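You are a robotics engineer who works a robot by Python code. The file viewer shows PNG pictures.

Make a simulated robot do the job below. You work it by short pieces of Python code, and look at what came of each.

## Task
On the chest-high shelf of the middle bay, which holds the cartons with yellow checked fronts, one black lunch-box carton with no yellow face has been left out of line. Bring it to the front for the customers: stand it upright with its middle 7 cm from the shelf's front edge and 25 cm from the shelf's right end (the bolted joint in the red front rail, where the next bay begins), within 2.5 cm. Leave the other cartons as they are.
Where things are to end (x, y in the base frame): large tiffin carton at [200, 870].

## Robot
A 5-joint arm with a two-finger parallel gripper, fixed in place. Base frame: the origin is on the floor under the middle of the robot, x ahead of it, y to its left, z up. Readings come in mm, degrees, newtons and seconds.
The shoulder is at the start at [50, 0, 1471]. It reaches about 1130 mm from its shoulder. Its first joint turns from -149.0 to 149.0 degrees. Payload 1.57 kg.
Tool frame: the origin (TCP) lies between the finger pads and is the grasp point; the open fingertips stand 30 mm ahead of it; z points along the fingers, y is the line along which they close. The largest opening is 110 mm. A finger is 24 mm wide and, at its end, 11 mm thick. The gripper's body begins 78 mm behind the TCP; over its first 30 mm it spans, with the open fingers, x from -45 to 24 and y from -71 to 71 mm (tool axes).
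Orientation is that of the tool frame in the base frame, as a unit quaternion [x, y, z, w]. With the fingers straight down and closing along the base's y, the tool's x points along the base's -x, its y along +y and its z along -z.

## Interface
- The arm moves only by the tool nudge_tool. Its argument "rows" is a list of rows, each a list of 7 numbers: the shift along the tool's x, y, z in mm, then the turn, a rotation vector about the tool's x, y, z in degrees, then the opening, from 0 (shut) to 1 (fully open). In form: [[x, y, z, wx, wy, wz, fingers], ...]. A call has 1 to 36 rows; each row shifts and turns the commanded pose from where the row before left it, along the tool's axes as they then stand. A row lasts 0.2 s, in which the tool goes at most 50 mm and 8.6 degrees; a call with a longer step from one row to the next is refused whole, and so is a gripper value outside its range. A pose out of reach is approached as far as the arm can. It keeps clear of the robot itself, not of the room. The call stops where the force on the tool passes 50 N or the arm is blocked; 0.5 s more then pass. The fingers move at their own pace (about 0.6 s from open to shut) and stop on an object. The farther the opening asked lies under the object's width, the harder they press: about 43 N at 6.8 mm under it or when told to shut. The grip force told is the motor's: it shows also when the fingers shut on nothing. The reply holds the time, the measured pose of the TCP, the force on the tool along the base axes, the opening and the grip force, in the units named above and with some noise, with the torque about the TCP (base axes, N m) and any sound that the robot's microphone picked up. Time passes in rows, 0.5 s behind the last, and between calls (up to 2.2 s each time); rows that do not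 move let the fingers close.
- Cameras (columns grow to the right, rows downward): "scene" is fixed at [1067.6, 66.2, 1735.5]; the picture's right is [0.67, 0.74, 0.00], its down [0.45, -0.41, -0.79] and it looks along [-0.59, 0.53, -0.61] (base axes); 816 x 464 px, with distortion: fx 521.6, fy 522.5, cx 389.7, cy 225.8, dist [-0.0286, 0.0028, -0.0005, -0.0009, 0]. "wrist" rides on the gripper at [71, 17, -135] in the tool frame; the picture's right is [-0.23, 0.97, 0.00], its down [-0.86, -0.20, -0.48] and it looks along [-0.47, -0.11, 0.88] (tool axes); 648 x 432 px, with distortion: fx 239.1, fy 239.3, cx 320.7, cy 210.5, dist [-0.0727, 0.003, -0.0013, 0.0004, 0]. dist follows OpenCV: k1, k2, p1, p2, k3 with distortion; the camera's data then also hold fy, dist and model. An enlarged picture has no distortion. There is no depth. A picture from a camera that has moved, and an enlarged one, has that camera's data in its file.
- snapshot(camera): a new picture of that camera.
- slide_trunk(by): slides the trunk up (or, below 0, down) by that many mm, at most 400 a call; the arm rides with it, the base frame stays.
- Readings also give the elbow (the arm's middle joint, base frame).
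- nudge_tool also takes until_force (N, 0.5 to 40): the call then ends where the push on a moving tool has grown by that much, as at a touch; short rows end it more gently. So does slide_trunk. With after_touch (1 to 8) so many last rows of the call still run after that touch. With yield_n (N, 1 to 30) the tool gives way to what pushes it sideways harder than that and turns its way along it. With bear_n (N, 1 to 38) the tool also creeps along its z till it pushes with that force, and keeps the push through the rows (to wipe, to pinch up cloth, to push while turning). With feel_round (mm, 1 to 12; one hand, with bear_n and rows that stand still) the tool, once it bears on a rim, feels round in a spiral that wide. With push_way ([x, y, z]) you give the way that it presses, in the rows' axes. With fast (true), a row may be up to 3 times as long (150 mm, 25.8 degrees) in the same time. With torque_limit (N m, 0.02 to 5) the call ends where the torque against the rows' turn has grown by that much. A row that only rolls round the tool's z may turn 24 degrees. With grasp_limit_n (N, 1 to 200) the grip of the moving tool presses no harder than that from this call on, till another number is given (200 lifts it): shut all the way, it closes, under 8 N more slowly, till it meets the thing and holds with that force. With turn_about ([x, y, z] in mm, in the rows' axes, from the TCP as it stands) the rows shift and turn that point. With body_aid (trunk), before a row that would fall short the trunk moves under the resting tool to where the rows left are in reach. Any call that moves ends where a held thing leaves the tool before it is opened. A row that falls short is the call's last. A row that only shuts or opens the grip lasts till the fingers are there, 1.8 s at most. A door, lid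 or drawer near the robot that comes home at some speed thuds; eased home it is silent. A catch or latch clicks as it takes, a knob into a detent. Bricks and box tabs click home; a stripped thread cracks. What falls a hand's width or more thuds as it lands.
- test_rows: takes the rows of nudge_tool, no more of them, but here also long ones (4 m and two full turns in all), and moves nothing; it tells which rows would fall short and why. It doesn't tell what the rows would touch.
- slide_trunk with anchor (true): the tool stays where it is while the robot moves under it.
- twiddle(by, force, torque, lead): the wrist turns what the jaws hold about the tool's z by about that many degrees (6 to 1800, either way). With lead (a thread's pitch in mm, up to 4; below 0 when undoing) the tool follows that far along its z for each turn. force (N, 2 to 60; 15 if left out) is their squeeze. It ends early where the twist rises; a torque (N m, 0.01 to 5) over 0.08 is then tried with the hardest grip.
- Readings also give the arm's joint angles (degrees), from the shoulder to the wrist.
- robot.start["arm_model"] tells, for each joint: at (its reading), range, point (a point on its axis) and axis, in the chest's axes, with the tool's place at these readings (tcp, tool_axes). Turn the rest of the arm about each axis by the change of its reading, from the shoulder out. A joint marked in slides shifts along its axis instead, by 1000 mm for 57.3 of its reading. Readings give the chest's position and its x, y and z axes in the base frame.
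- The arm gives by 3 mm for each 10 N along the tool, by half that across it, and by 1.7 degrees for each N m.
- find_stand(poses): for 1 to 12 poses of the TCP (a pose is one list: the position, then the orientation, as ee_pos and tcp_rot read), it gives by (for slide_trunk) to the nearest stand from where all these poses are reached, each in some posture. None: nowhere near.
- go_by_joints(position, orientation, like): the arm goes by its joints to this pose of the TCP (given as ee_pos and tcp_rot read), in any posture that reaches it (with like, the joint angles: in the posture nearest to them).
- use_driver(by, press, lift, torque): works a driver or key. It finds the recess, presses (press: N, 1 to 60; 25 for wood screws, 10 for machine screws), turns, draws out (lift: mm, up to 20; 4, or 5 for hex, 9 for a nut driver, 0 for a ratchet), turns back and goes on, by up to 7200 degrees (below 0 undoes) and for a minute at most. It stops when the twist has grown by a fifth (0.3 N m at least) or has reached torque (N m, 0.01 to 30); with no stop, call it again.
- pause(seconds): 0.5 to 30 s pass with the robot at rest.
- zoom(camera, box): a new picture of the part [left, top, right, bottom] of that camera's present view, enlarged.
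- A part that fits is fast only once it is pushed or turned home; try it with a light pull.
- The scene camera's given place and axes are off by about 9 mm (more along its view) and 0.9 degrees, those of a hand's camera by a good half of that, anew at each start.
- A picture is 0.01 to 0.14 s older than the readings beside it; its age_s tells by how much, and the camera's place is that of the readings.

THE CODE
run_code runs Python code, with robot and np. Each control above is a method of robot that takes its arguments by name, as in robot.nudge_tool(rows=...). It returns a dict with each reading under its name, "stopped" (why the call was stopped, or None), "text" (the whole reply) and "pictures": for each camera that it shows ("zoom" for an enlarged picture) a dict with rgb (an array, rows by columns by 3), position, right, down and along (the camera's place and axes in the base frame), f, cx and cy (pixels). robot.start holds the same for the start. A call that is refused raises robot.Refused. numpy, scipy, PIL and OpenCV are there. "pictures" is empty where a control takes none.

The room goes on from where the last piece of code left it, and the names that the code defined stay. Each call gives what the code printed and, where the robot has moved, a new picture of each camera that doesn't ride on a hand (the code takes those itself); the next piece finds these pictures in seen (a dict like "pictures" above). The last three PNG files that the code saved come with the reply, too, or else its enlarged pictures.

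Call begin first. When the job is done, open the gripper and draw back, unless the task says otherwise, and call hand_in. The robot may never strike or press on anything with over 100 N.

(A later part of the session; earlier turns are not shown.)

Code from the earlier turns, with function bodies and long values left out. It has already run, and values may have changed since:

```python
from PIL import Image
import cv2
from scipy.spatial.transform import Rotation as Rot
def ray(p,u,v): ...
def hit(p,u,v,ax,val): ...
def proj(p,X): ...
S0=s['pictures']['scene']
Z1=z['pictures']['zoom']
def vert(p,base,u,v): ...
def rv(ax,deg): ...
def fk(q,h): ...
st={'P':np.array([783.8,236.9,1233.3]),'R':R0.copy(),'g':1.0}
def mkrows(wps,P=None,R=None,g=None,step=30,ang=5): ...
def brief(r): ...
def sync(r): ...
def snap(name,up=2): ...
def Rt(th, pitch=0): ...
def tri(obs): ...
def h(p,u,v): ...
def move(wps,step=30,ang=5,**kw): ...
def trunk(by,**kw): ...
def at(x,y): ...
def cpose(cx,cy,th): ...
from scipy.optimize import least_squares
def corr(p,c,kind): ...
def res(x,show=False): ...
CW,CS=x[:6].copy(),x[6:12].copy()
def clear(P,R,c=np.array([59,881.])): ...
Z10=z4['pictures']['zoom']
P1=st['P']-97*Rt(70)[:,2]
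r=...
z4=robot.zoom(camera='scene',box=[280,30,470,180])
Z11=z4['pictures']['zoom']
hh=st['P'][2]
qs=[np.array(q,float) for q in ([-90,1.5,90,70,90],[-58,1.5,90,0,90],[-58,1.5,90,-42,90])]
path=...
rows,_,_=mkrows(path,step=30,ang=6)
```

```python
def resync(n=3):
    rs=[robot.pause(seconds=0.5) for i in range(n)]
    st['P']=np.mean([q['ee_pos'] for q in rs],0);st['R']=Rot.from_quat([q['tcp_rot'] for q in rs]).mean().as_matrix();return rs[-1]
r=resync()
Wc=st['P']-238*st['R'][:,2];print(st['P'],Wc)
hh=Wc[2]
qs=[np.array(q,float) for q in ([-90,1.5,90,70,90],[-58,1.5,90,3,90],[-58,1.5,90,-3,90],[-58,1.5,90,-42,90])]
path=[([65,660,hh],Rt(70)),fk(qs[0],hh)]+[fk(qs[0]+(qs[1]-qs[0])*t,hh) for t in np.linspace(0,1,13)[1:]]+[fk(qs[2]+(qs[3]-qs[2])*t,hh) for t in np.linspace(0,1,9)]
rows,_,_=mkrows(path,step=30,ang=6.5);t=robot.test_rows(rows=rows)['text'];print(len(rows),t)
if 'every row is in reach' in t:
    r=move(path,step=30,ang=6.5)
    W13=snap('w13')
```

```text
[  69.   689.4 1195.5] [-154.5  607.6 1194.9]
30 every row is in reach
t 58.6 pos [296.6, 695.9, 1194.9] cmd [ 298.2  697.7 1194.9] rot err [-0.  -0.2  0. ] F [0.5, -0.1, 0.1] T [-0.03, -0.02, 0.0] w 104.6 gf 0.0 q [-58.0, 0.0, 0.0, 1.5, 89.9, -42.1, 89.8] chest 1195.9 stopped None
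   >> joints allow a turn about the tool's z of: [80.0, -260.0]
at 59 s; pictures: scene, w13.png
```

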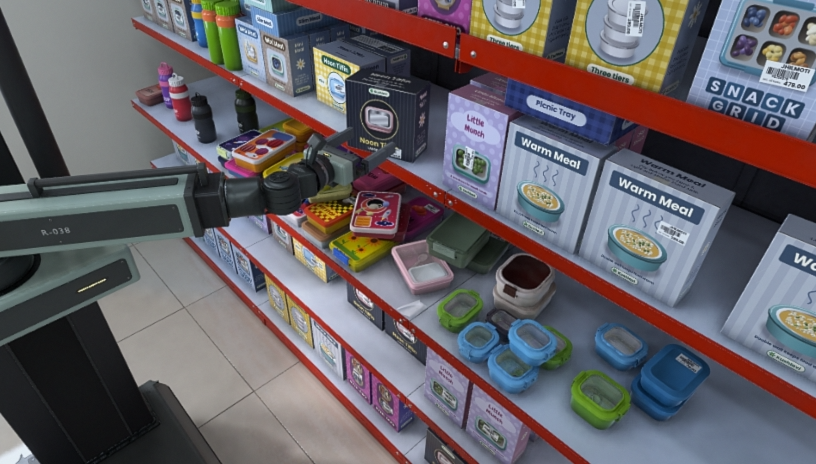

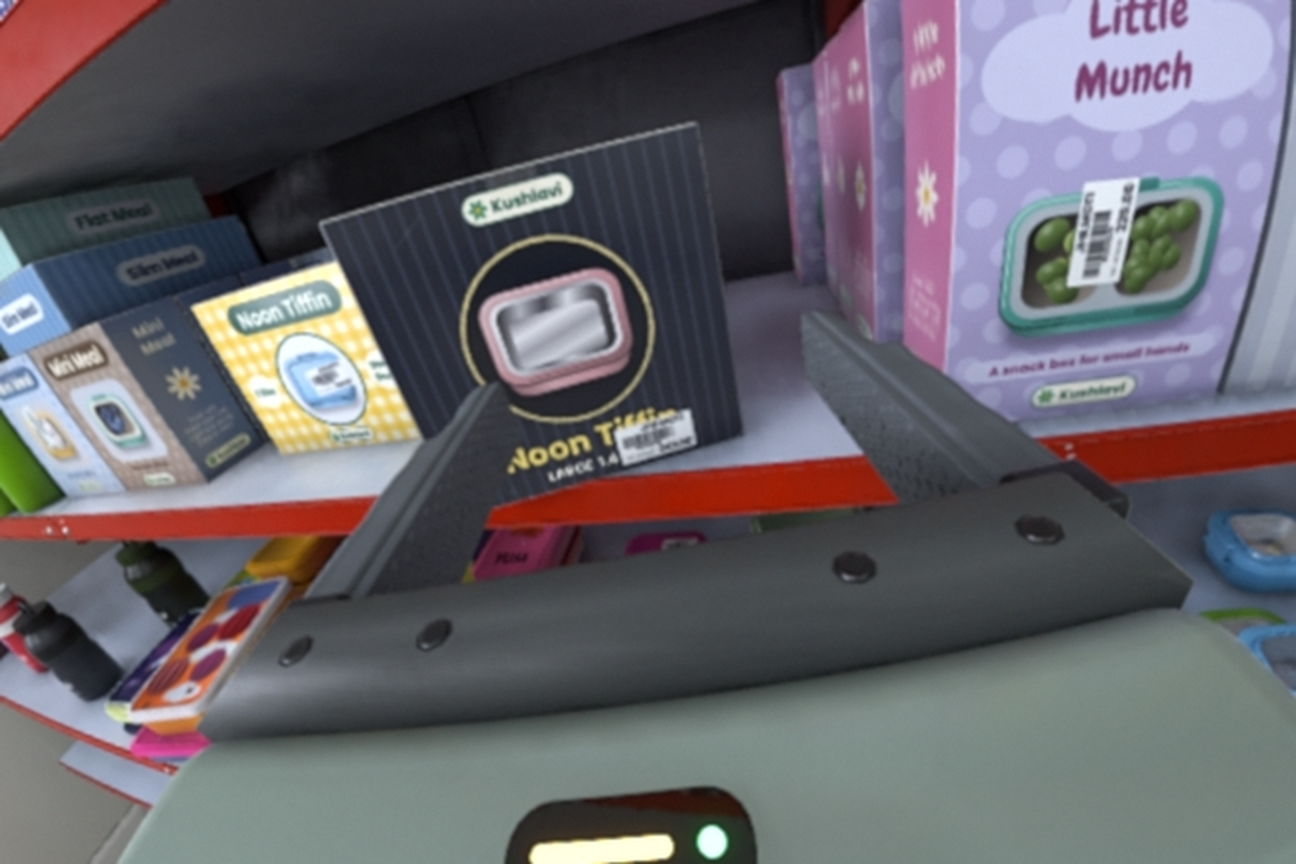

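```python
L,Wd,H,ZS=180.4,85,171.4,1104
def corner(c,k):
    cx,cy,th=c;t=np.radians(th);a=np.array([np.sin(t),np.cos(t),0]);n=np.array([np.cos(t),-np.sin(t),0])
    return np.array([cx,cy,ZS+(H if k[0]=='t' else 0)])+a*(L/2 if k[1]=='r' else -L/2)+n*(Wd/2 if k[2]=='f' else -Wd/2)
def fit(ob,c0):
    def f(c):
        o=[]
        for k,kind,(p,u,v) in ob: o+=list((proj(corr(p,CW if kind=='w' else CS,kind),corner(c,k))[0]-[u,v])/(1 if kind=='w' else 2))
        return o
    q=least_squares(f,c0);return q.x,np.abs(q.fun).max()
os_=[('tlf','s',(Z11,316,151)),('trf','s',(Z11,532,196)),('trb','s',(Z11,578,160)),('blf','s',(Z11,324,355)),('brf','s',(Z11,523,406))]
ow=[('tlf','w',h(W13,319,223)),('trf','w',h(W13,697,121)),('brf','w',h(W13,743,433))]
print(fit(os_,[213,840,70]),fit(ow,[213,840,70]));c,_=fit(os_+ow,[213,840,70]);print(c,corner(c,'blf'),corner(c,'brf'))
r=trunk(-56)
st['g']=1.0
def tippose(x,y,th):
    R=Rt(th);return (np.array(at(x,y))-R@np.array([0,-60,30.]),R)
t=np.radians(c[2]);p0=corner(c,'blf')+20*np.array([np.sin(t),np.cos(t),0]);print('contact',p0)
r=move([tippose(p0[0]+6,p0[1]-14,-10)],step=12,until_force=3)
W14=snap('w14')
z4=robot.zoom(camera='scene',box=[280,50,470,200]);Z12=z4['pictures']['zoom'];Image.fromarray(Z12['rgb']).save('z12.png')
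```

```text
(array([209.6, 843.1,  69.9]), np.float64(1.49875416494271)) (array([211.7, 839.3,  68.3]), np.float64(1.9261752632190507))
[211.1 841.4  69.7] [ 141.3  770.3 1104. ] [ 310.5  832.8 1104. ]
t 59.8 pos [298.4, 697.3, 1138.6] cmd [ 298.2  697.7 1138.9] rot err [-0.1 -0.  -0. ] F [0.4, 0.8, 0.3] T [0.02, -0.01, 0.0] w 104.6 gf 0.0 q [-58.0, 0.0, 0.0, 1.5, 89.9, -42.2, 90.1] chest 1140.3 stopped None
contact [ 160.   777.2 1104. ]
t 63.6 pos [228.9, 742.9, 1138.9] cmd [ 230.3  744.1 1138.9] rot err [-0.3 -0.  -0. ] F [-0.5, -0.5, -0.1] T [0.02, 0.04, 0.0] w 110.1 gf 0.1 q [-66.5, 0.0, 0.0, 1.9, 89.6, -33.6, 90.4] chest 1140.3 stopped None
   >> joints allow a turn about the tool's z of: [80.0, -260.0]
at 64 s; pictures: scene, w14.png, z12.png
```

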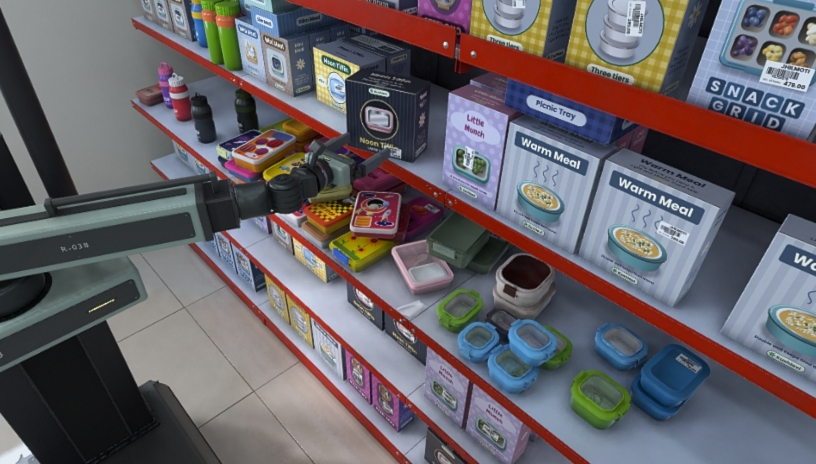

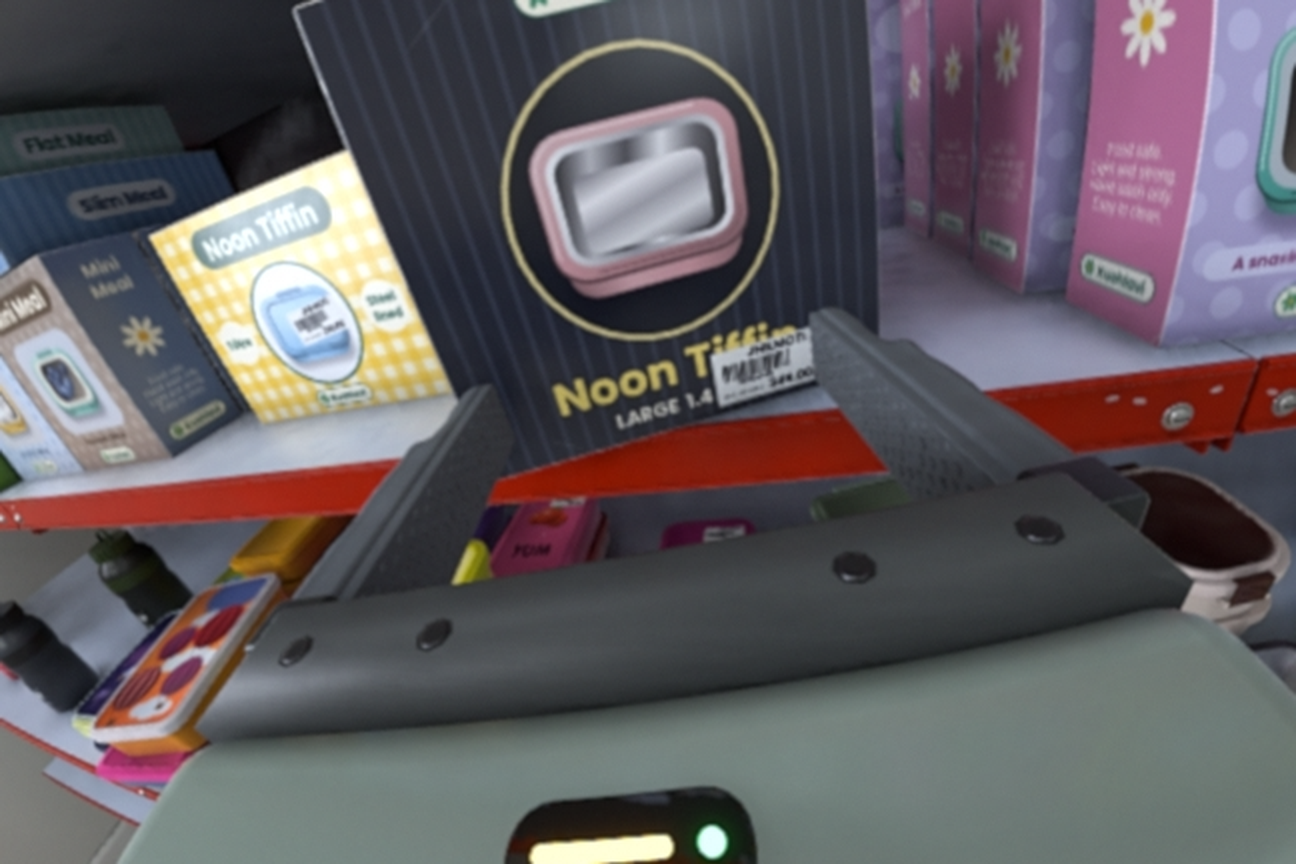

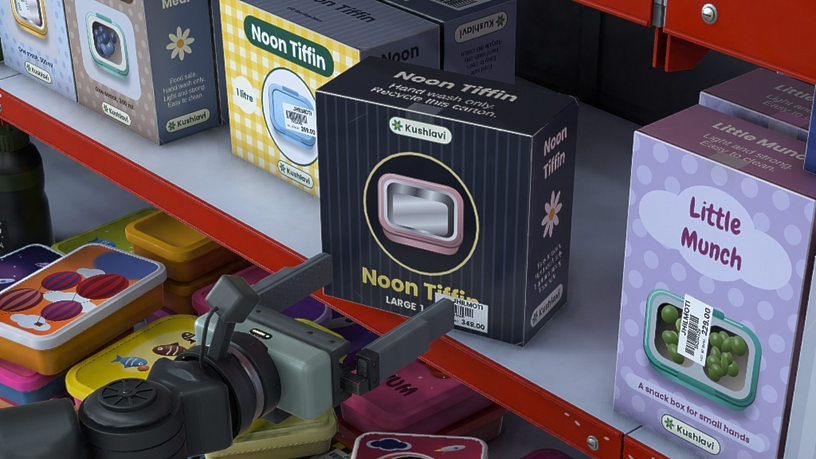

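```python
r=move([tippose(161,777,-10),tippose(146,803,-5)],step=4,ang=1,until_force=8)
W15=snap('w15')
z4=robot.zoom(camera='scene',box=[280,30,470,180]);Z13=z4['pictures']['zoom'];Image.fromarray(Z13['rgb']).save('z13.png')
```

```text
t 66.1 pos [208.8, 776.7, 1139.6] cmd [ 208.4  778.3 1138.9] rot err [-0.2 -0.   0.4] F [-0.5, -1.1, -0.3] T [-0.01, 0.03, 0.04] w 110.1 gf 0.0 q [-71.5, 0.0, 0.0, 2.8, 89.5, -23.9, 90.5] chest 1140.3 stopped None
   >> joints allow a turn about the tool's z of: [80.0, -260.0]
at 66 s; pictures: scene, w15.png, z13.png
```

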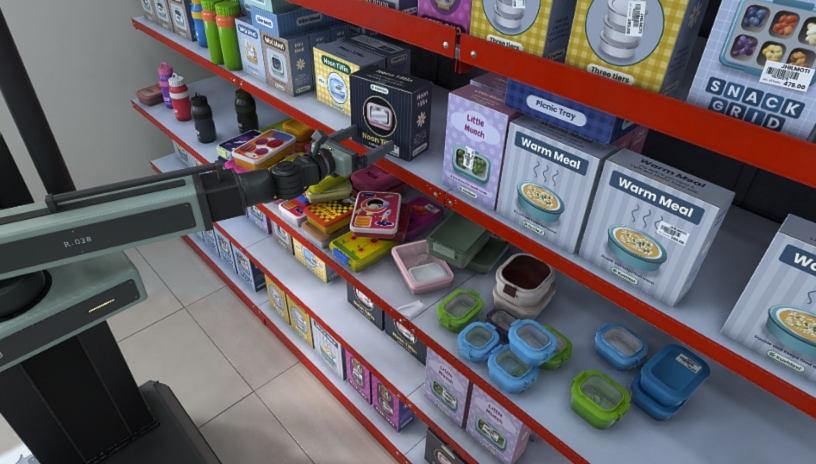

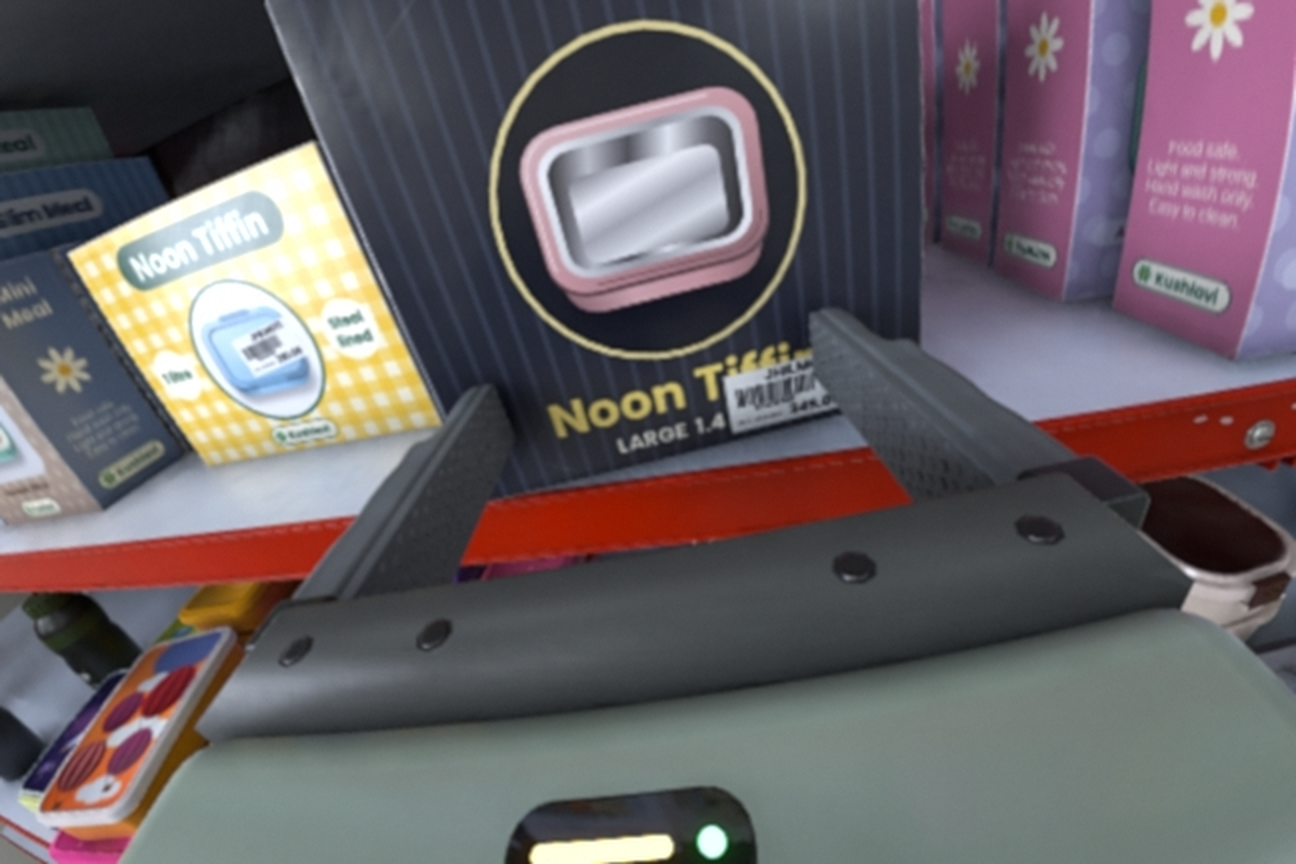

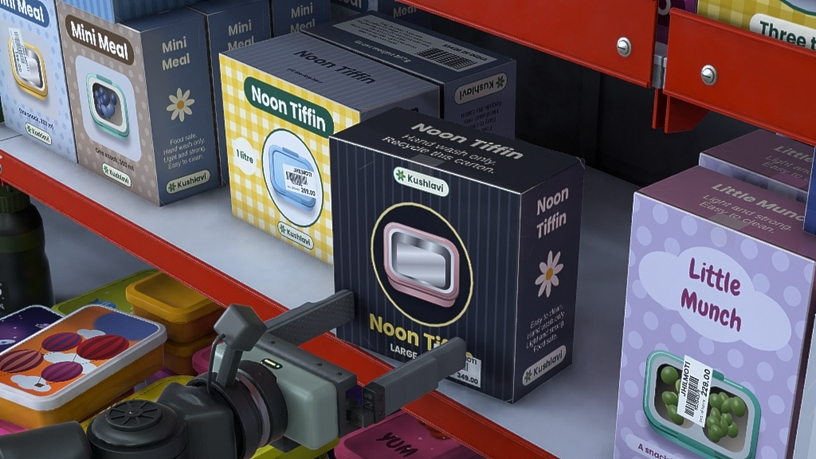

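```python
os_=[('tlf','s',(Z13,329,137)),('trf','s',(Z13,520,194)),('trb','s',(Z13,584,161)),('blf','s',(Z13,337,339)),('brf','s',(Z13,513,403))]
c,e=fit(os_,[205,855,80]);print(c,e)
t=np.radians(c[2]);a=np.array([np.sin(t),np.cos(t)]);along=(np.array([146,803])-c[:2])@a;print('tip along face',along)
xe=float(np.clip(200+along,126,140));print(xe)
r=move([tippose(xe,828.5,0)],step=3,ang=0.7,until_force=8)
r=move([(st['P']+[0,-45,0],Rt(0))],step=10)
W16=snap('w16')
z4=robot.zoom(camera='scene',box=[280,30,470,180]);Z14=z4['pictures']['zoom'];Image.fromarray(Z14['rgb']).save('z14.png')
```

```text
[204.3 856.1  79.4] 1.0564685231776423
tip along face -67.0655262895427
132.9344737104573
t 69.0 pos [191.4, 797.5, 1137.7] cmd [ 192.9  798.5 1138.9] rot err [-0.5  0.3  0.3] F [-0.1, -0.5, 1.2] T [0.01, 0.04, 0.14] w 110.1 gf 0.0 q [-75.6, 0.0, 0.0, 3.3, 88.6, -14.7, 91.7] chest 1140.3 stopped None
   >> joints allow a turn about the tool's z of: [80.0, -260.0]
t 70.3 pos [192.9, 752.6, 1138.4] cmd [ 192.9  753.5 1138.9] rot err [-0.3  0.1 -0. ] F [-0.4, 0.3, 0.4] T [0.0, 0.02, 0.01] w 110.1 gf 0.0 q [-74.4, 0.0, 0.0, 0.8, 88.7, -15.8, 91.4] chest 1140.3 stopped None
   >> joints allow a turn about the tool's z of: [80.0, -260.0]
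at 70 s; pictures: scene, w16.png, z14.png
```

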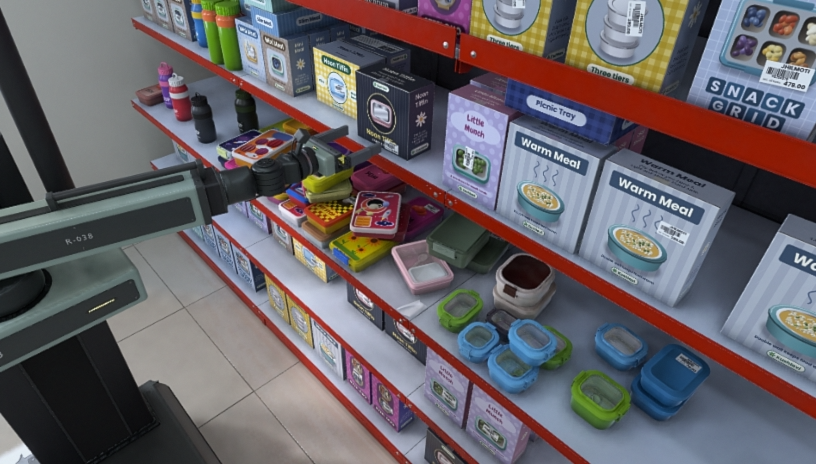

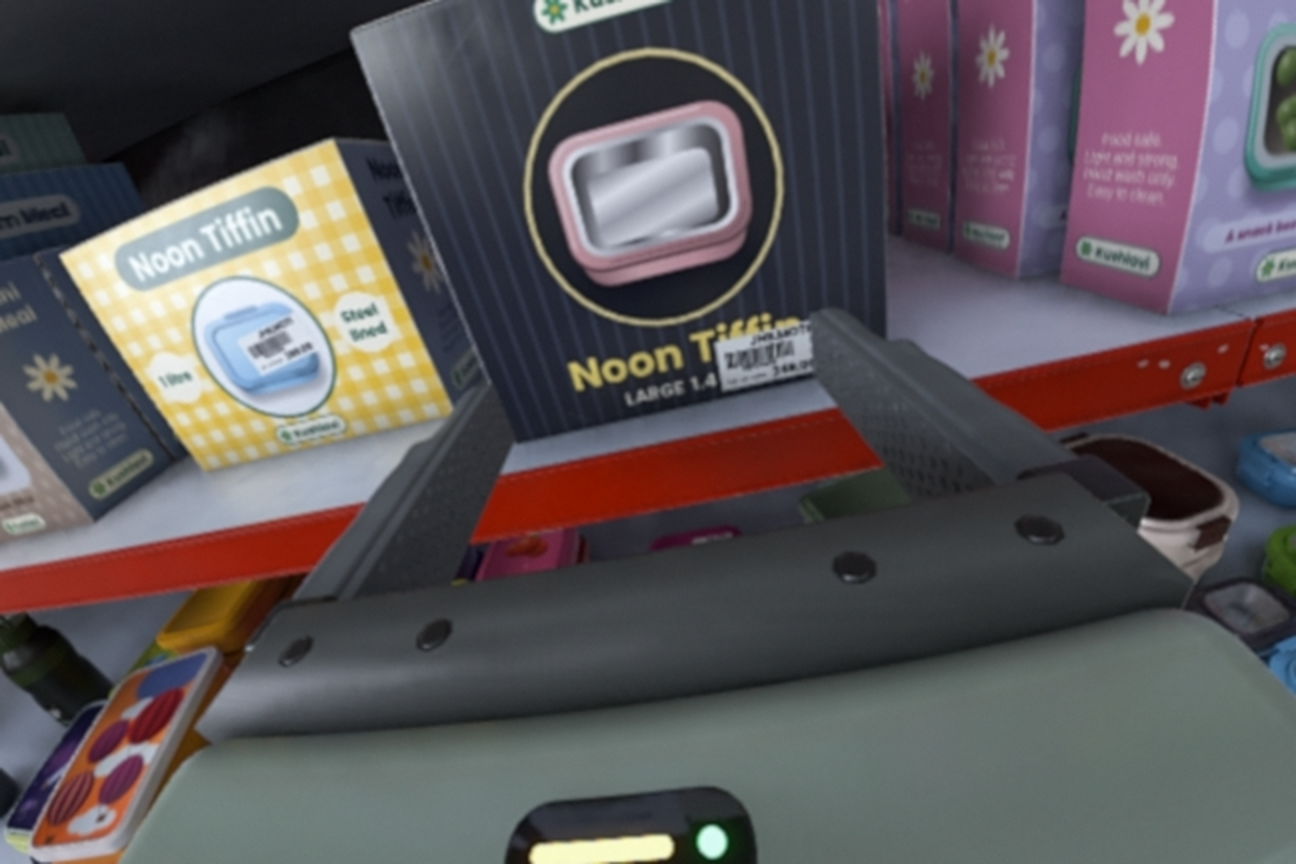

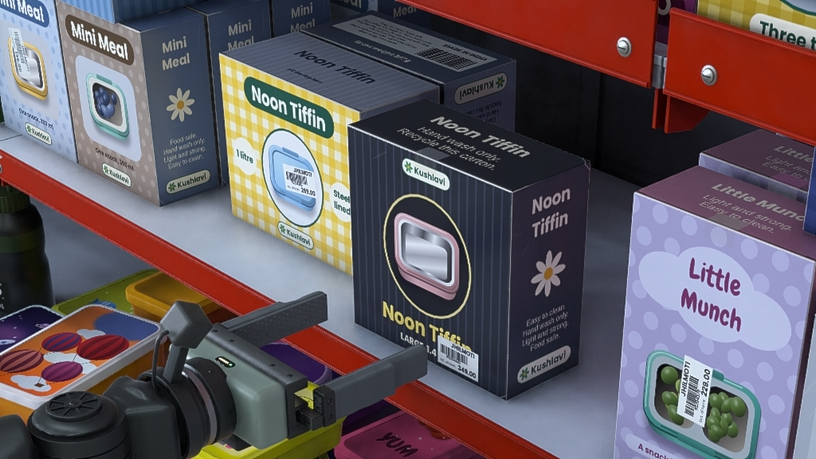

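```python
os_=[('tlf','s',(Z14,348,125)),('trf','s',(Z14,513,193)),('trb','s',(Z14,590,163)),('blf','s',(Z14,355,322)),('brf','s',(Z14,506,399)),('brb','s',(Z14,578,362))]
print('scene fit',fit(os_,[200,870,90]))
r=move([(at(330,700),Rt(0)),(at(460,590),Rt(-10))],step=20)
r=trunk(90)
W17=snap('w17')
S1=robot.snapshot(camera='scene')['pictures']['scene']
zz=robot.zoom(camera='scene',box=[290,0,530,220])['pictures']['zoom']
Image.fromarray(np.vstack([Z1['rgb'],zz['rgb']])).save('cmp.png')
d=np.abs(cv2.GaussianBlur(S1['rgb'],(3,3),0).astype(int)-cv2.GaussianBlur(S0['rgb'],(3,3),0).astype(int)).max(2)
Image.fromarray(np.clip(d*4,0,255).astype(np.uint8)).save('diff.png')
```

```text
scene fit (array([201.4, 870.7,  88.4]), np.float64(1.2589903769831778))
t 74.1 pos [461.3, 591.1, 1137.0] cmd [ 460.   590.  1138.9] rot err [-0.3 -0.1  0.3] F [-0.9, -0.7, -0.5] T [0.02, 0.0, 0.01] w 110.1 gf 0.0 q [-38.1, 0.0, 0.0, 3.2, 89.5, -62.1, 90.2] chest 1140.3 stopped None
   >> joints allow a turn about the tool's z of: [80.0, -260.0]
t 75.6 pos [460.9, 589.8, 1228.4] cmd [ 460.   590.  1228.9] rot err [-0.2 -0.1 -0. ] F [-0.9, -0.4, -1.1] T [-0.03, 0.02, 0.02] w 110.1 gf 0.0 q [-38.2, 0.0, 0.0, 3.2, 89.6, -62.0, 90.2] chest 1229.4 stopped None
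at 76 s; pictures: scene, w17.png, cmp.png, diff.png
```

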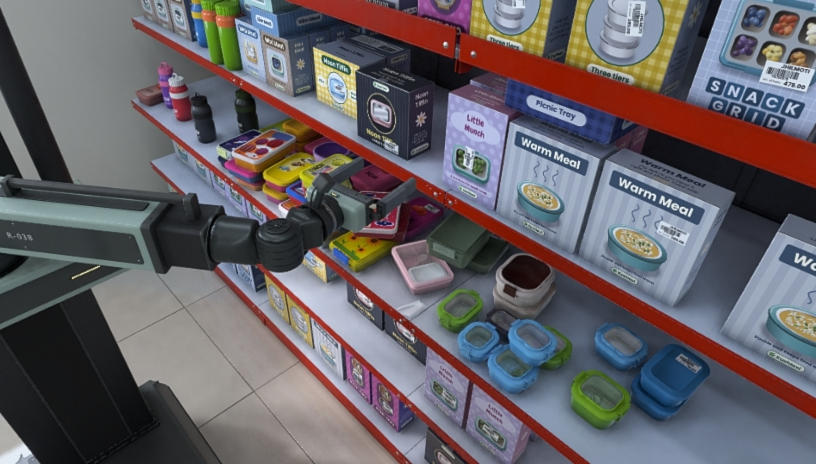

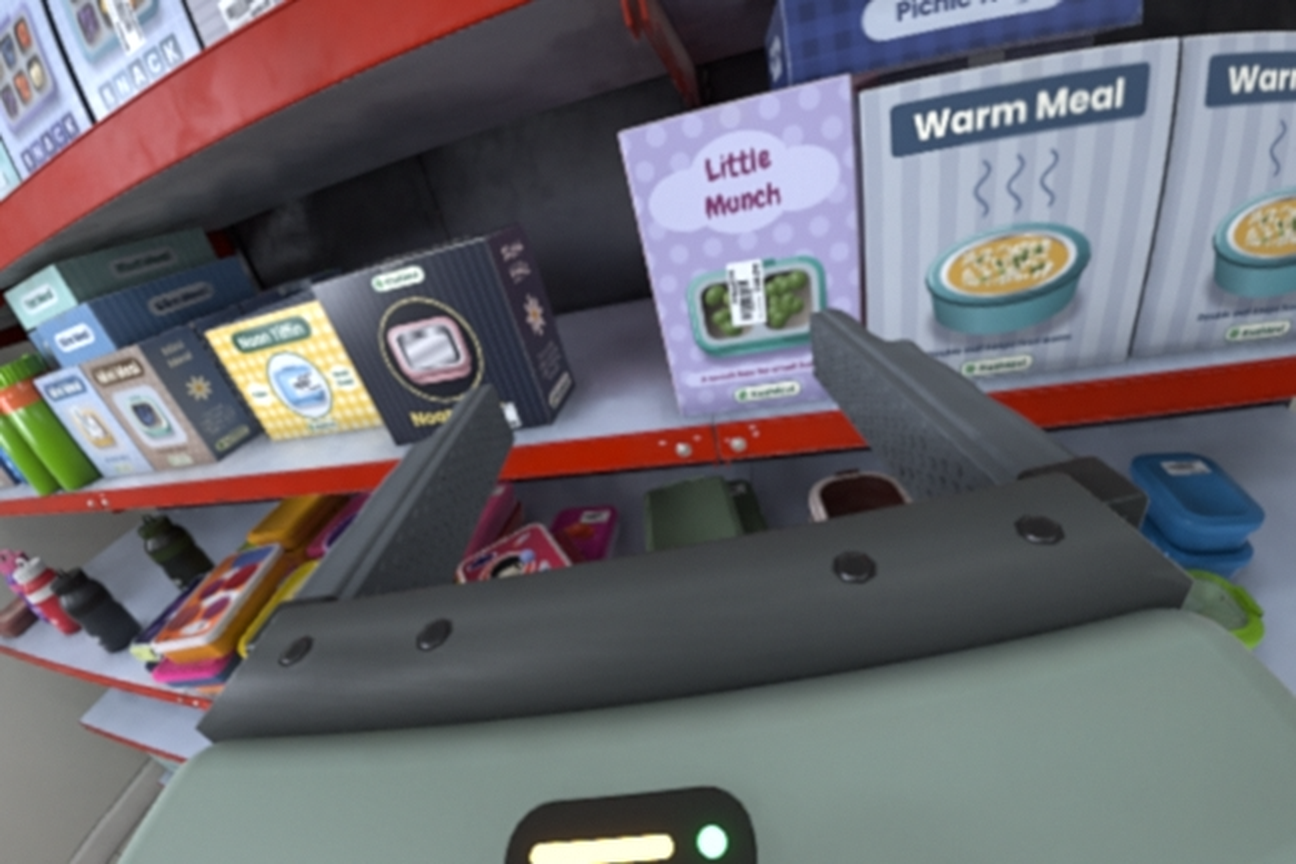

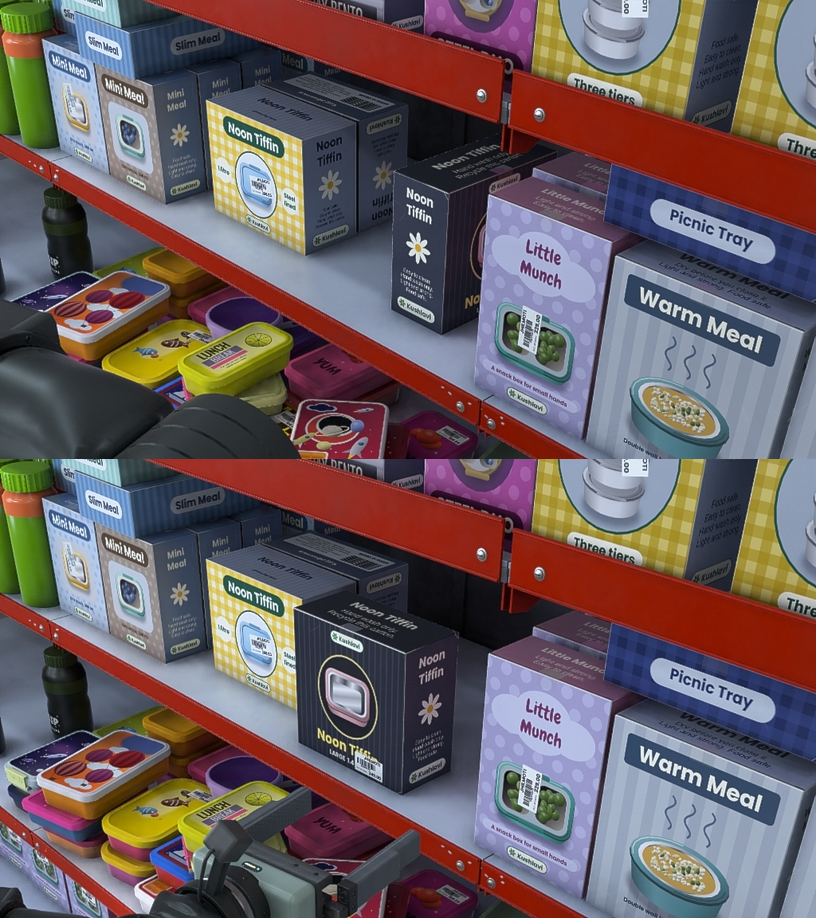

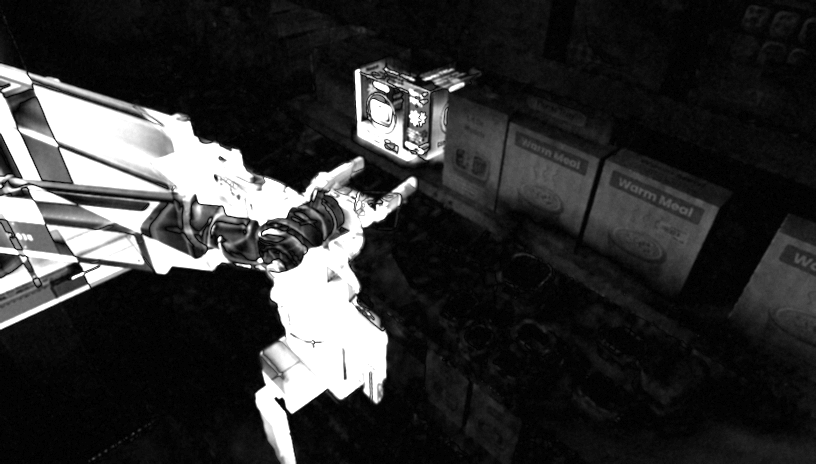

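Request:
hand_in()

```text
Handed in.
```

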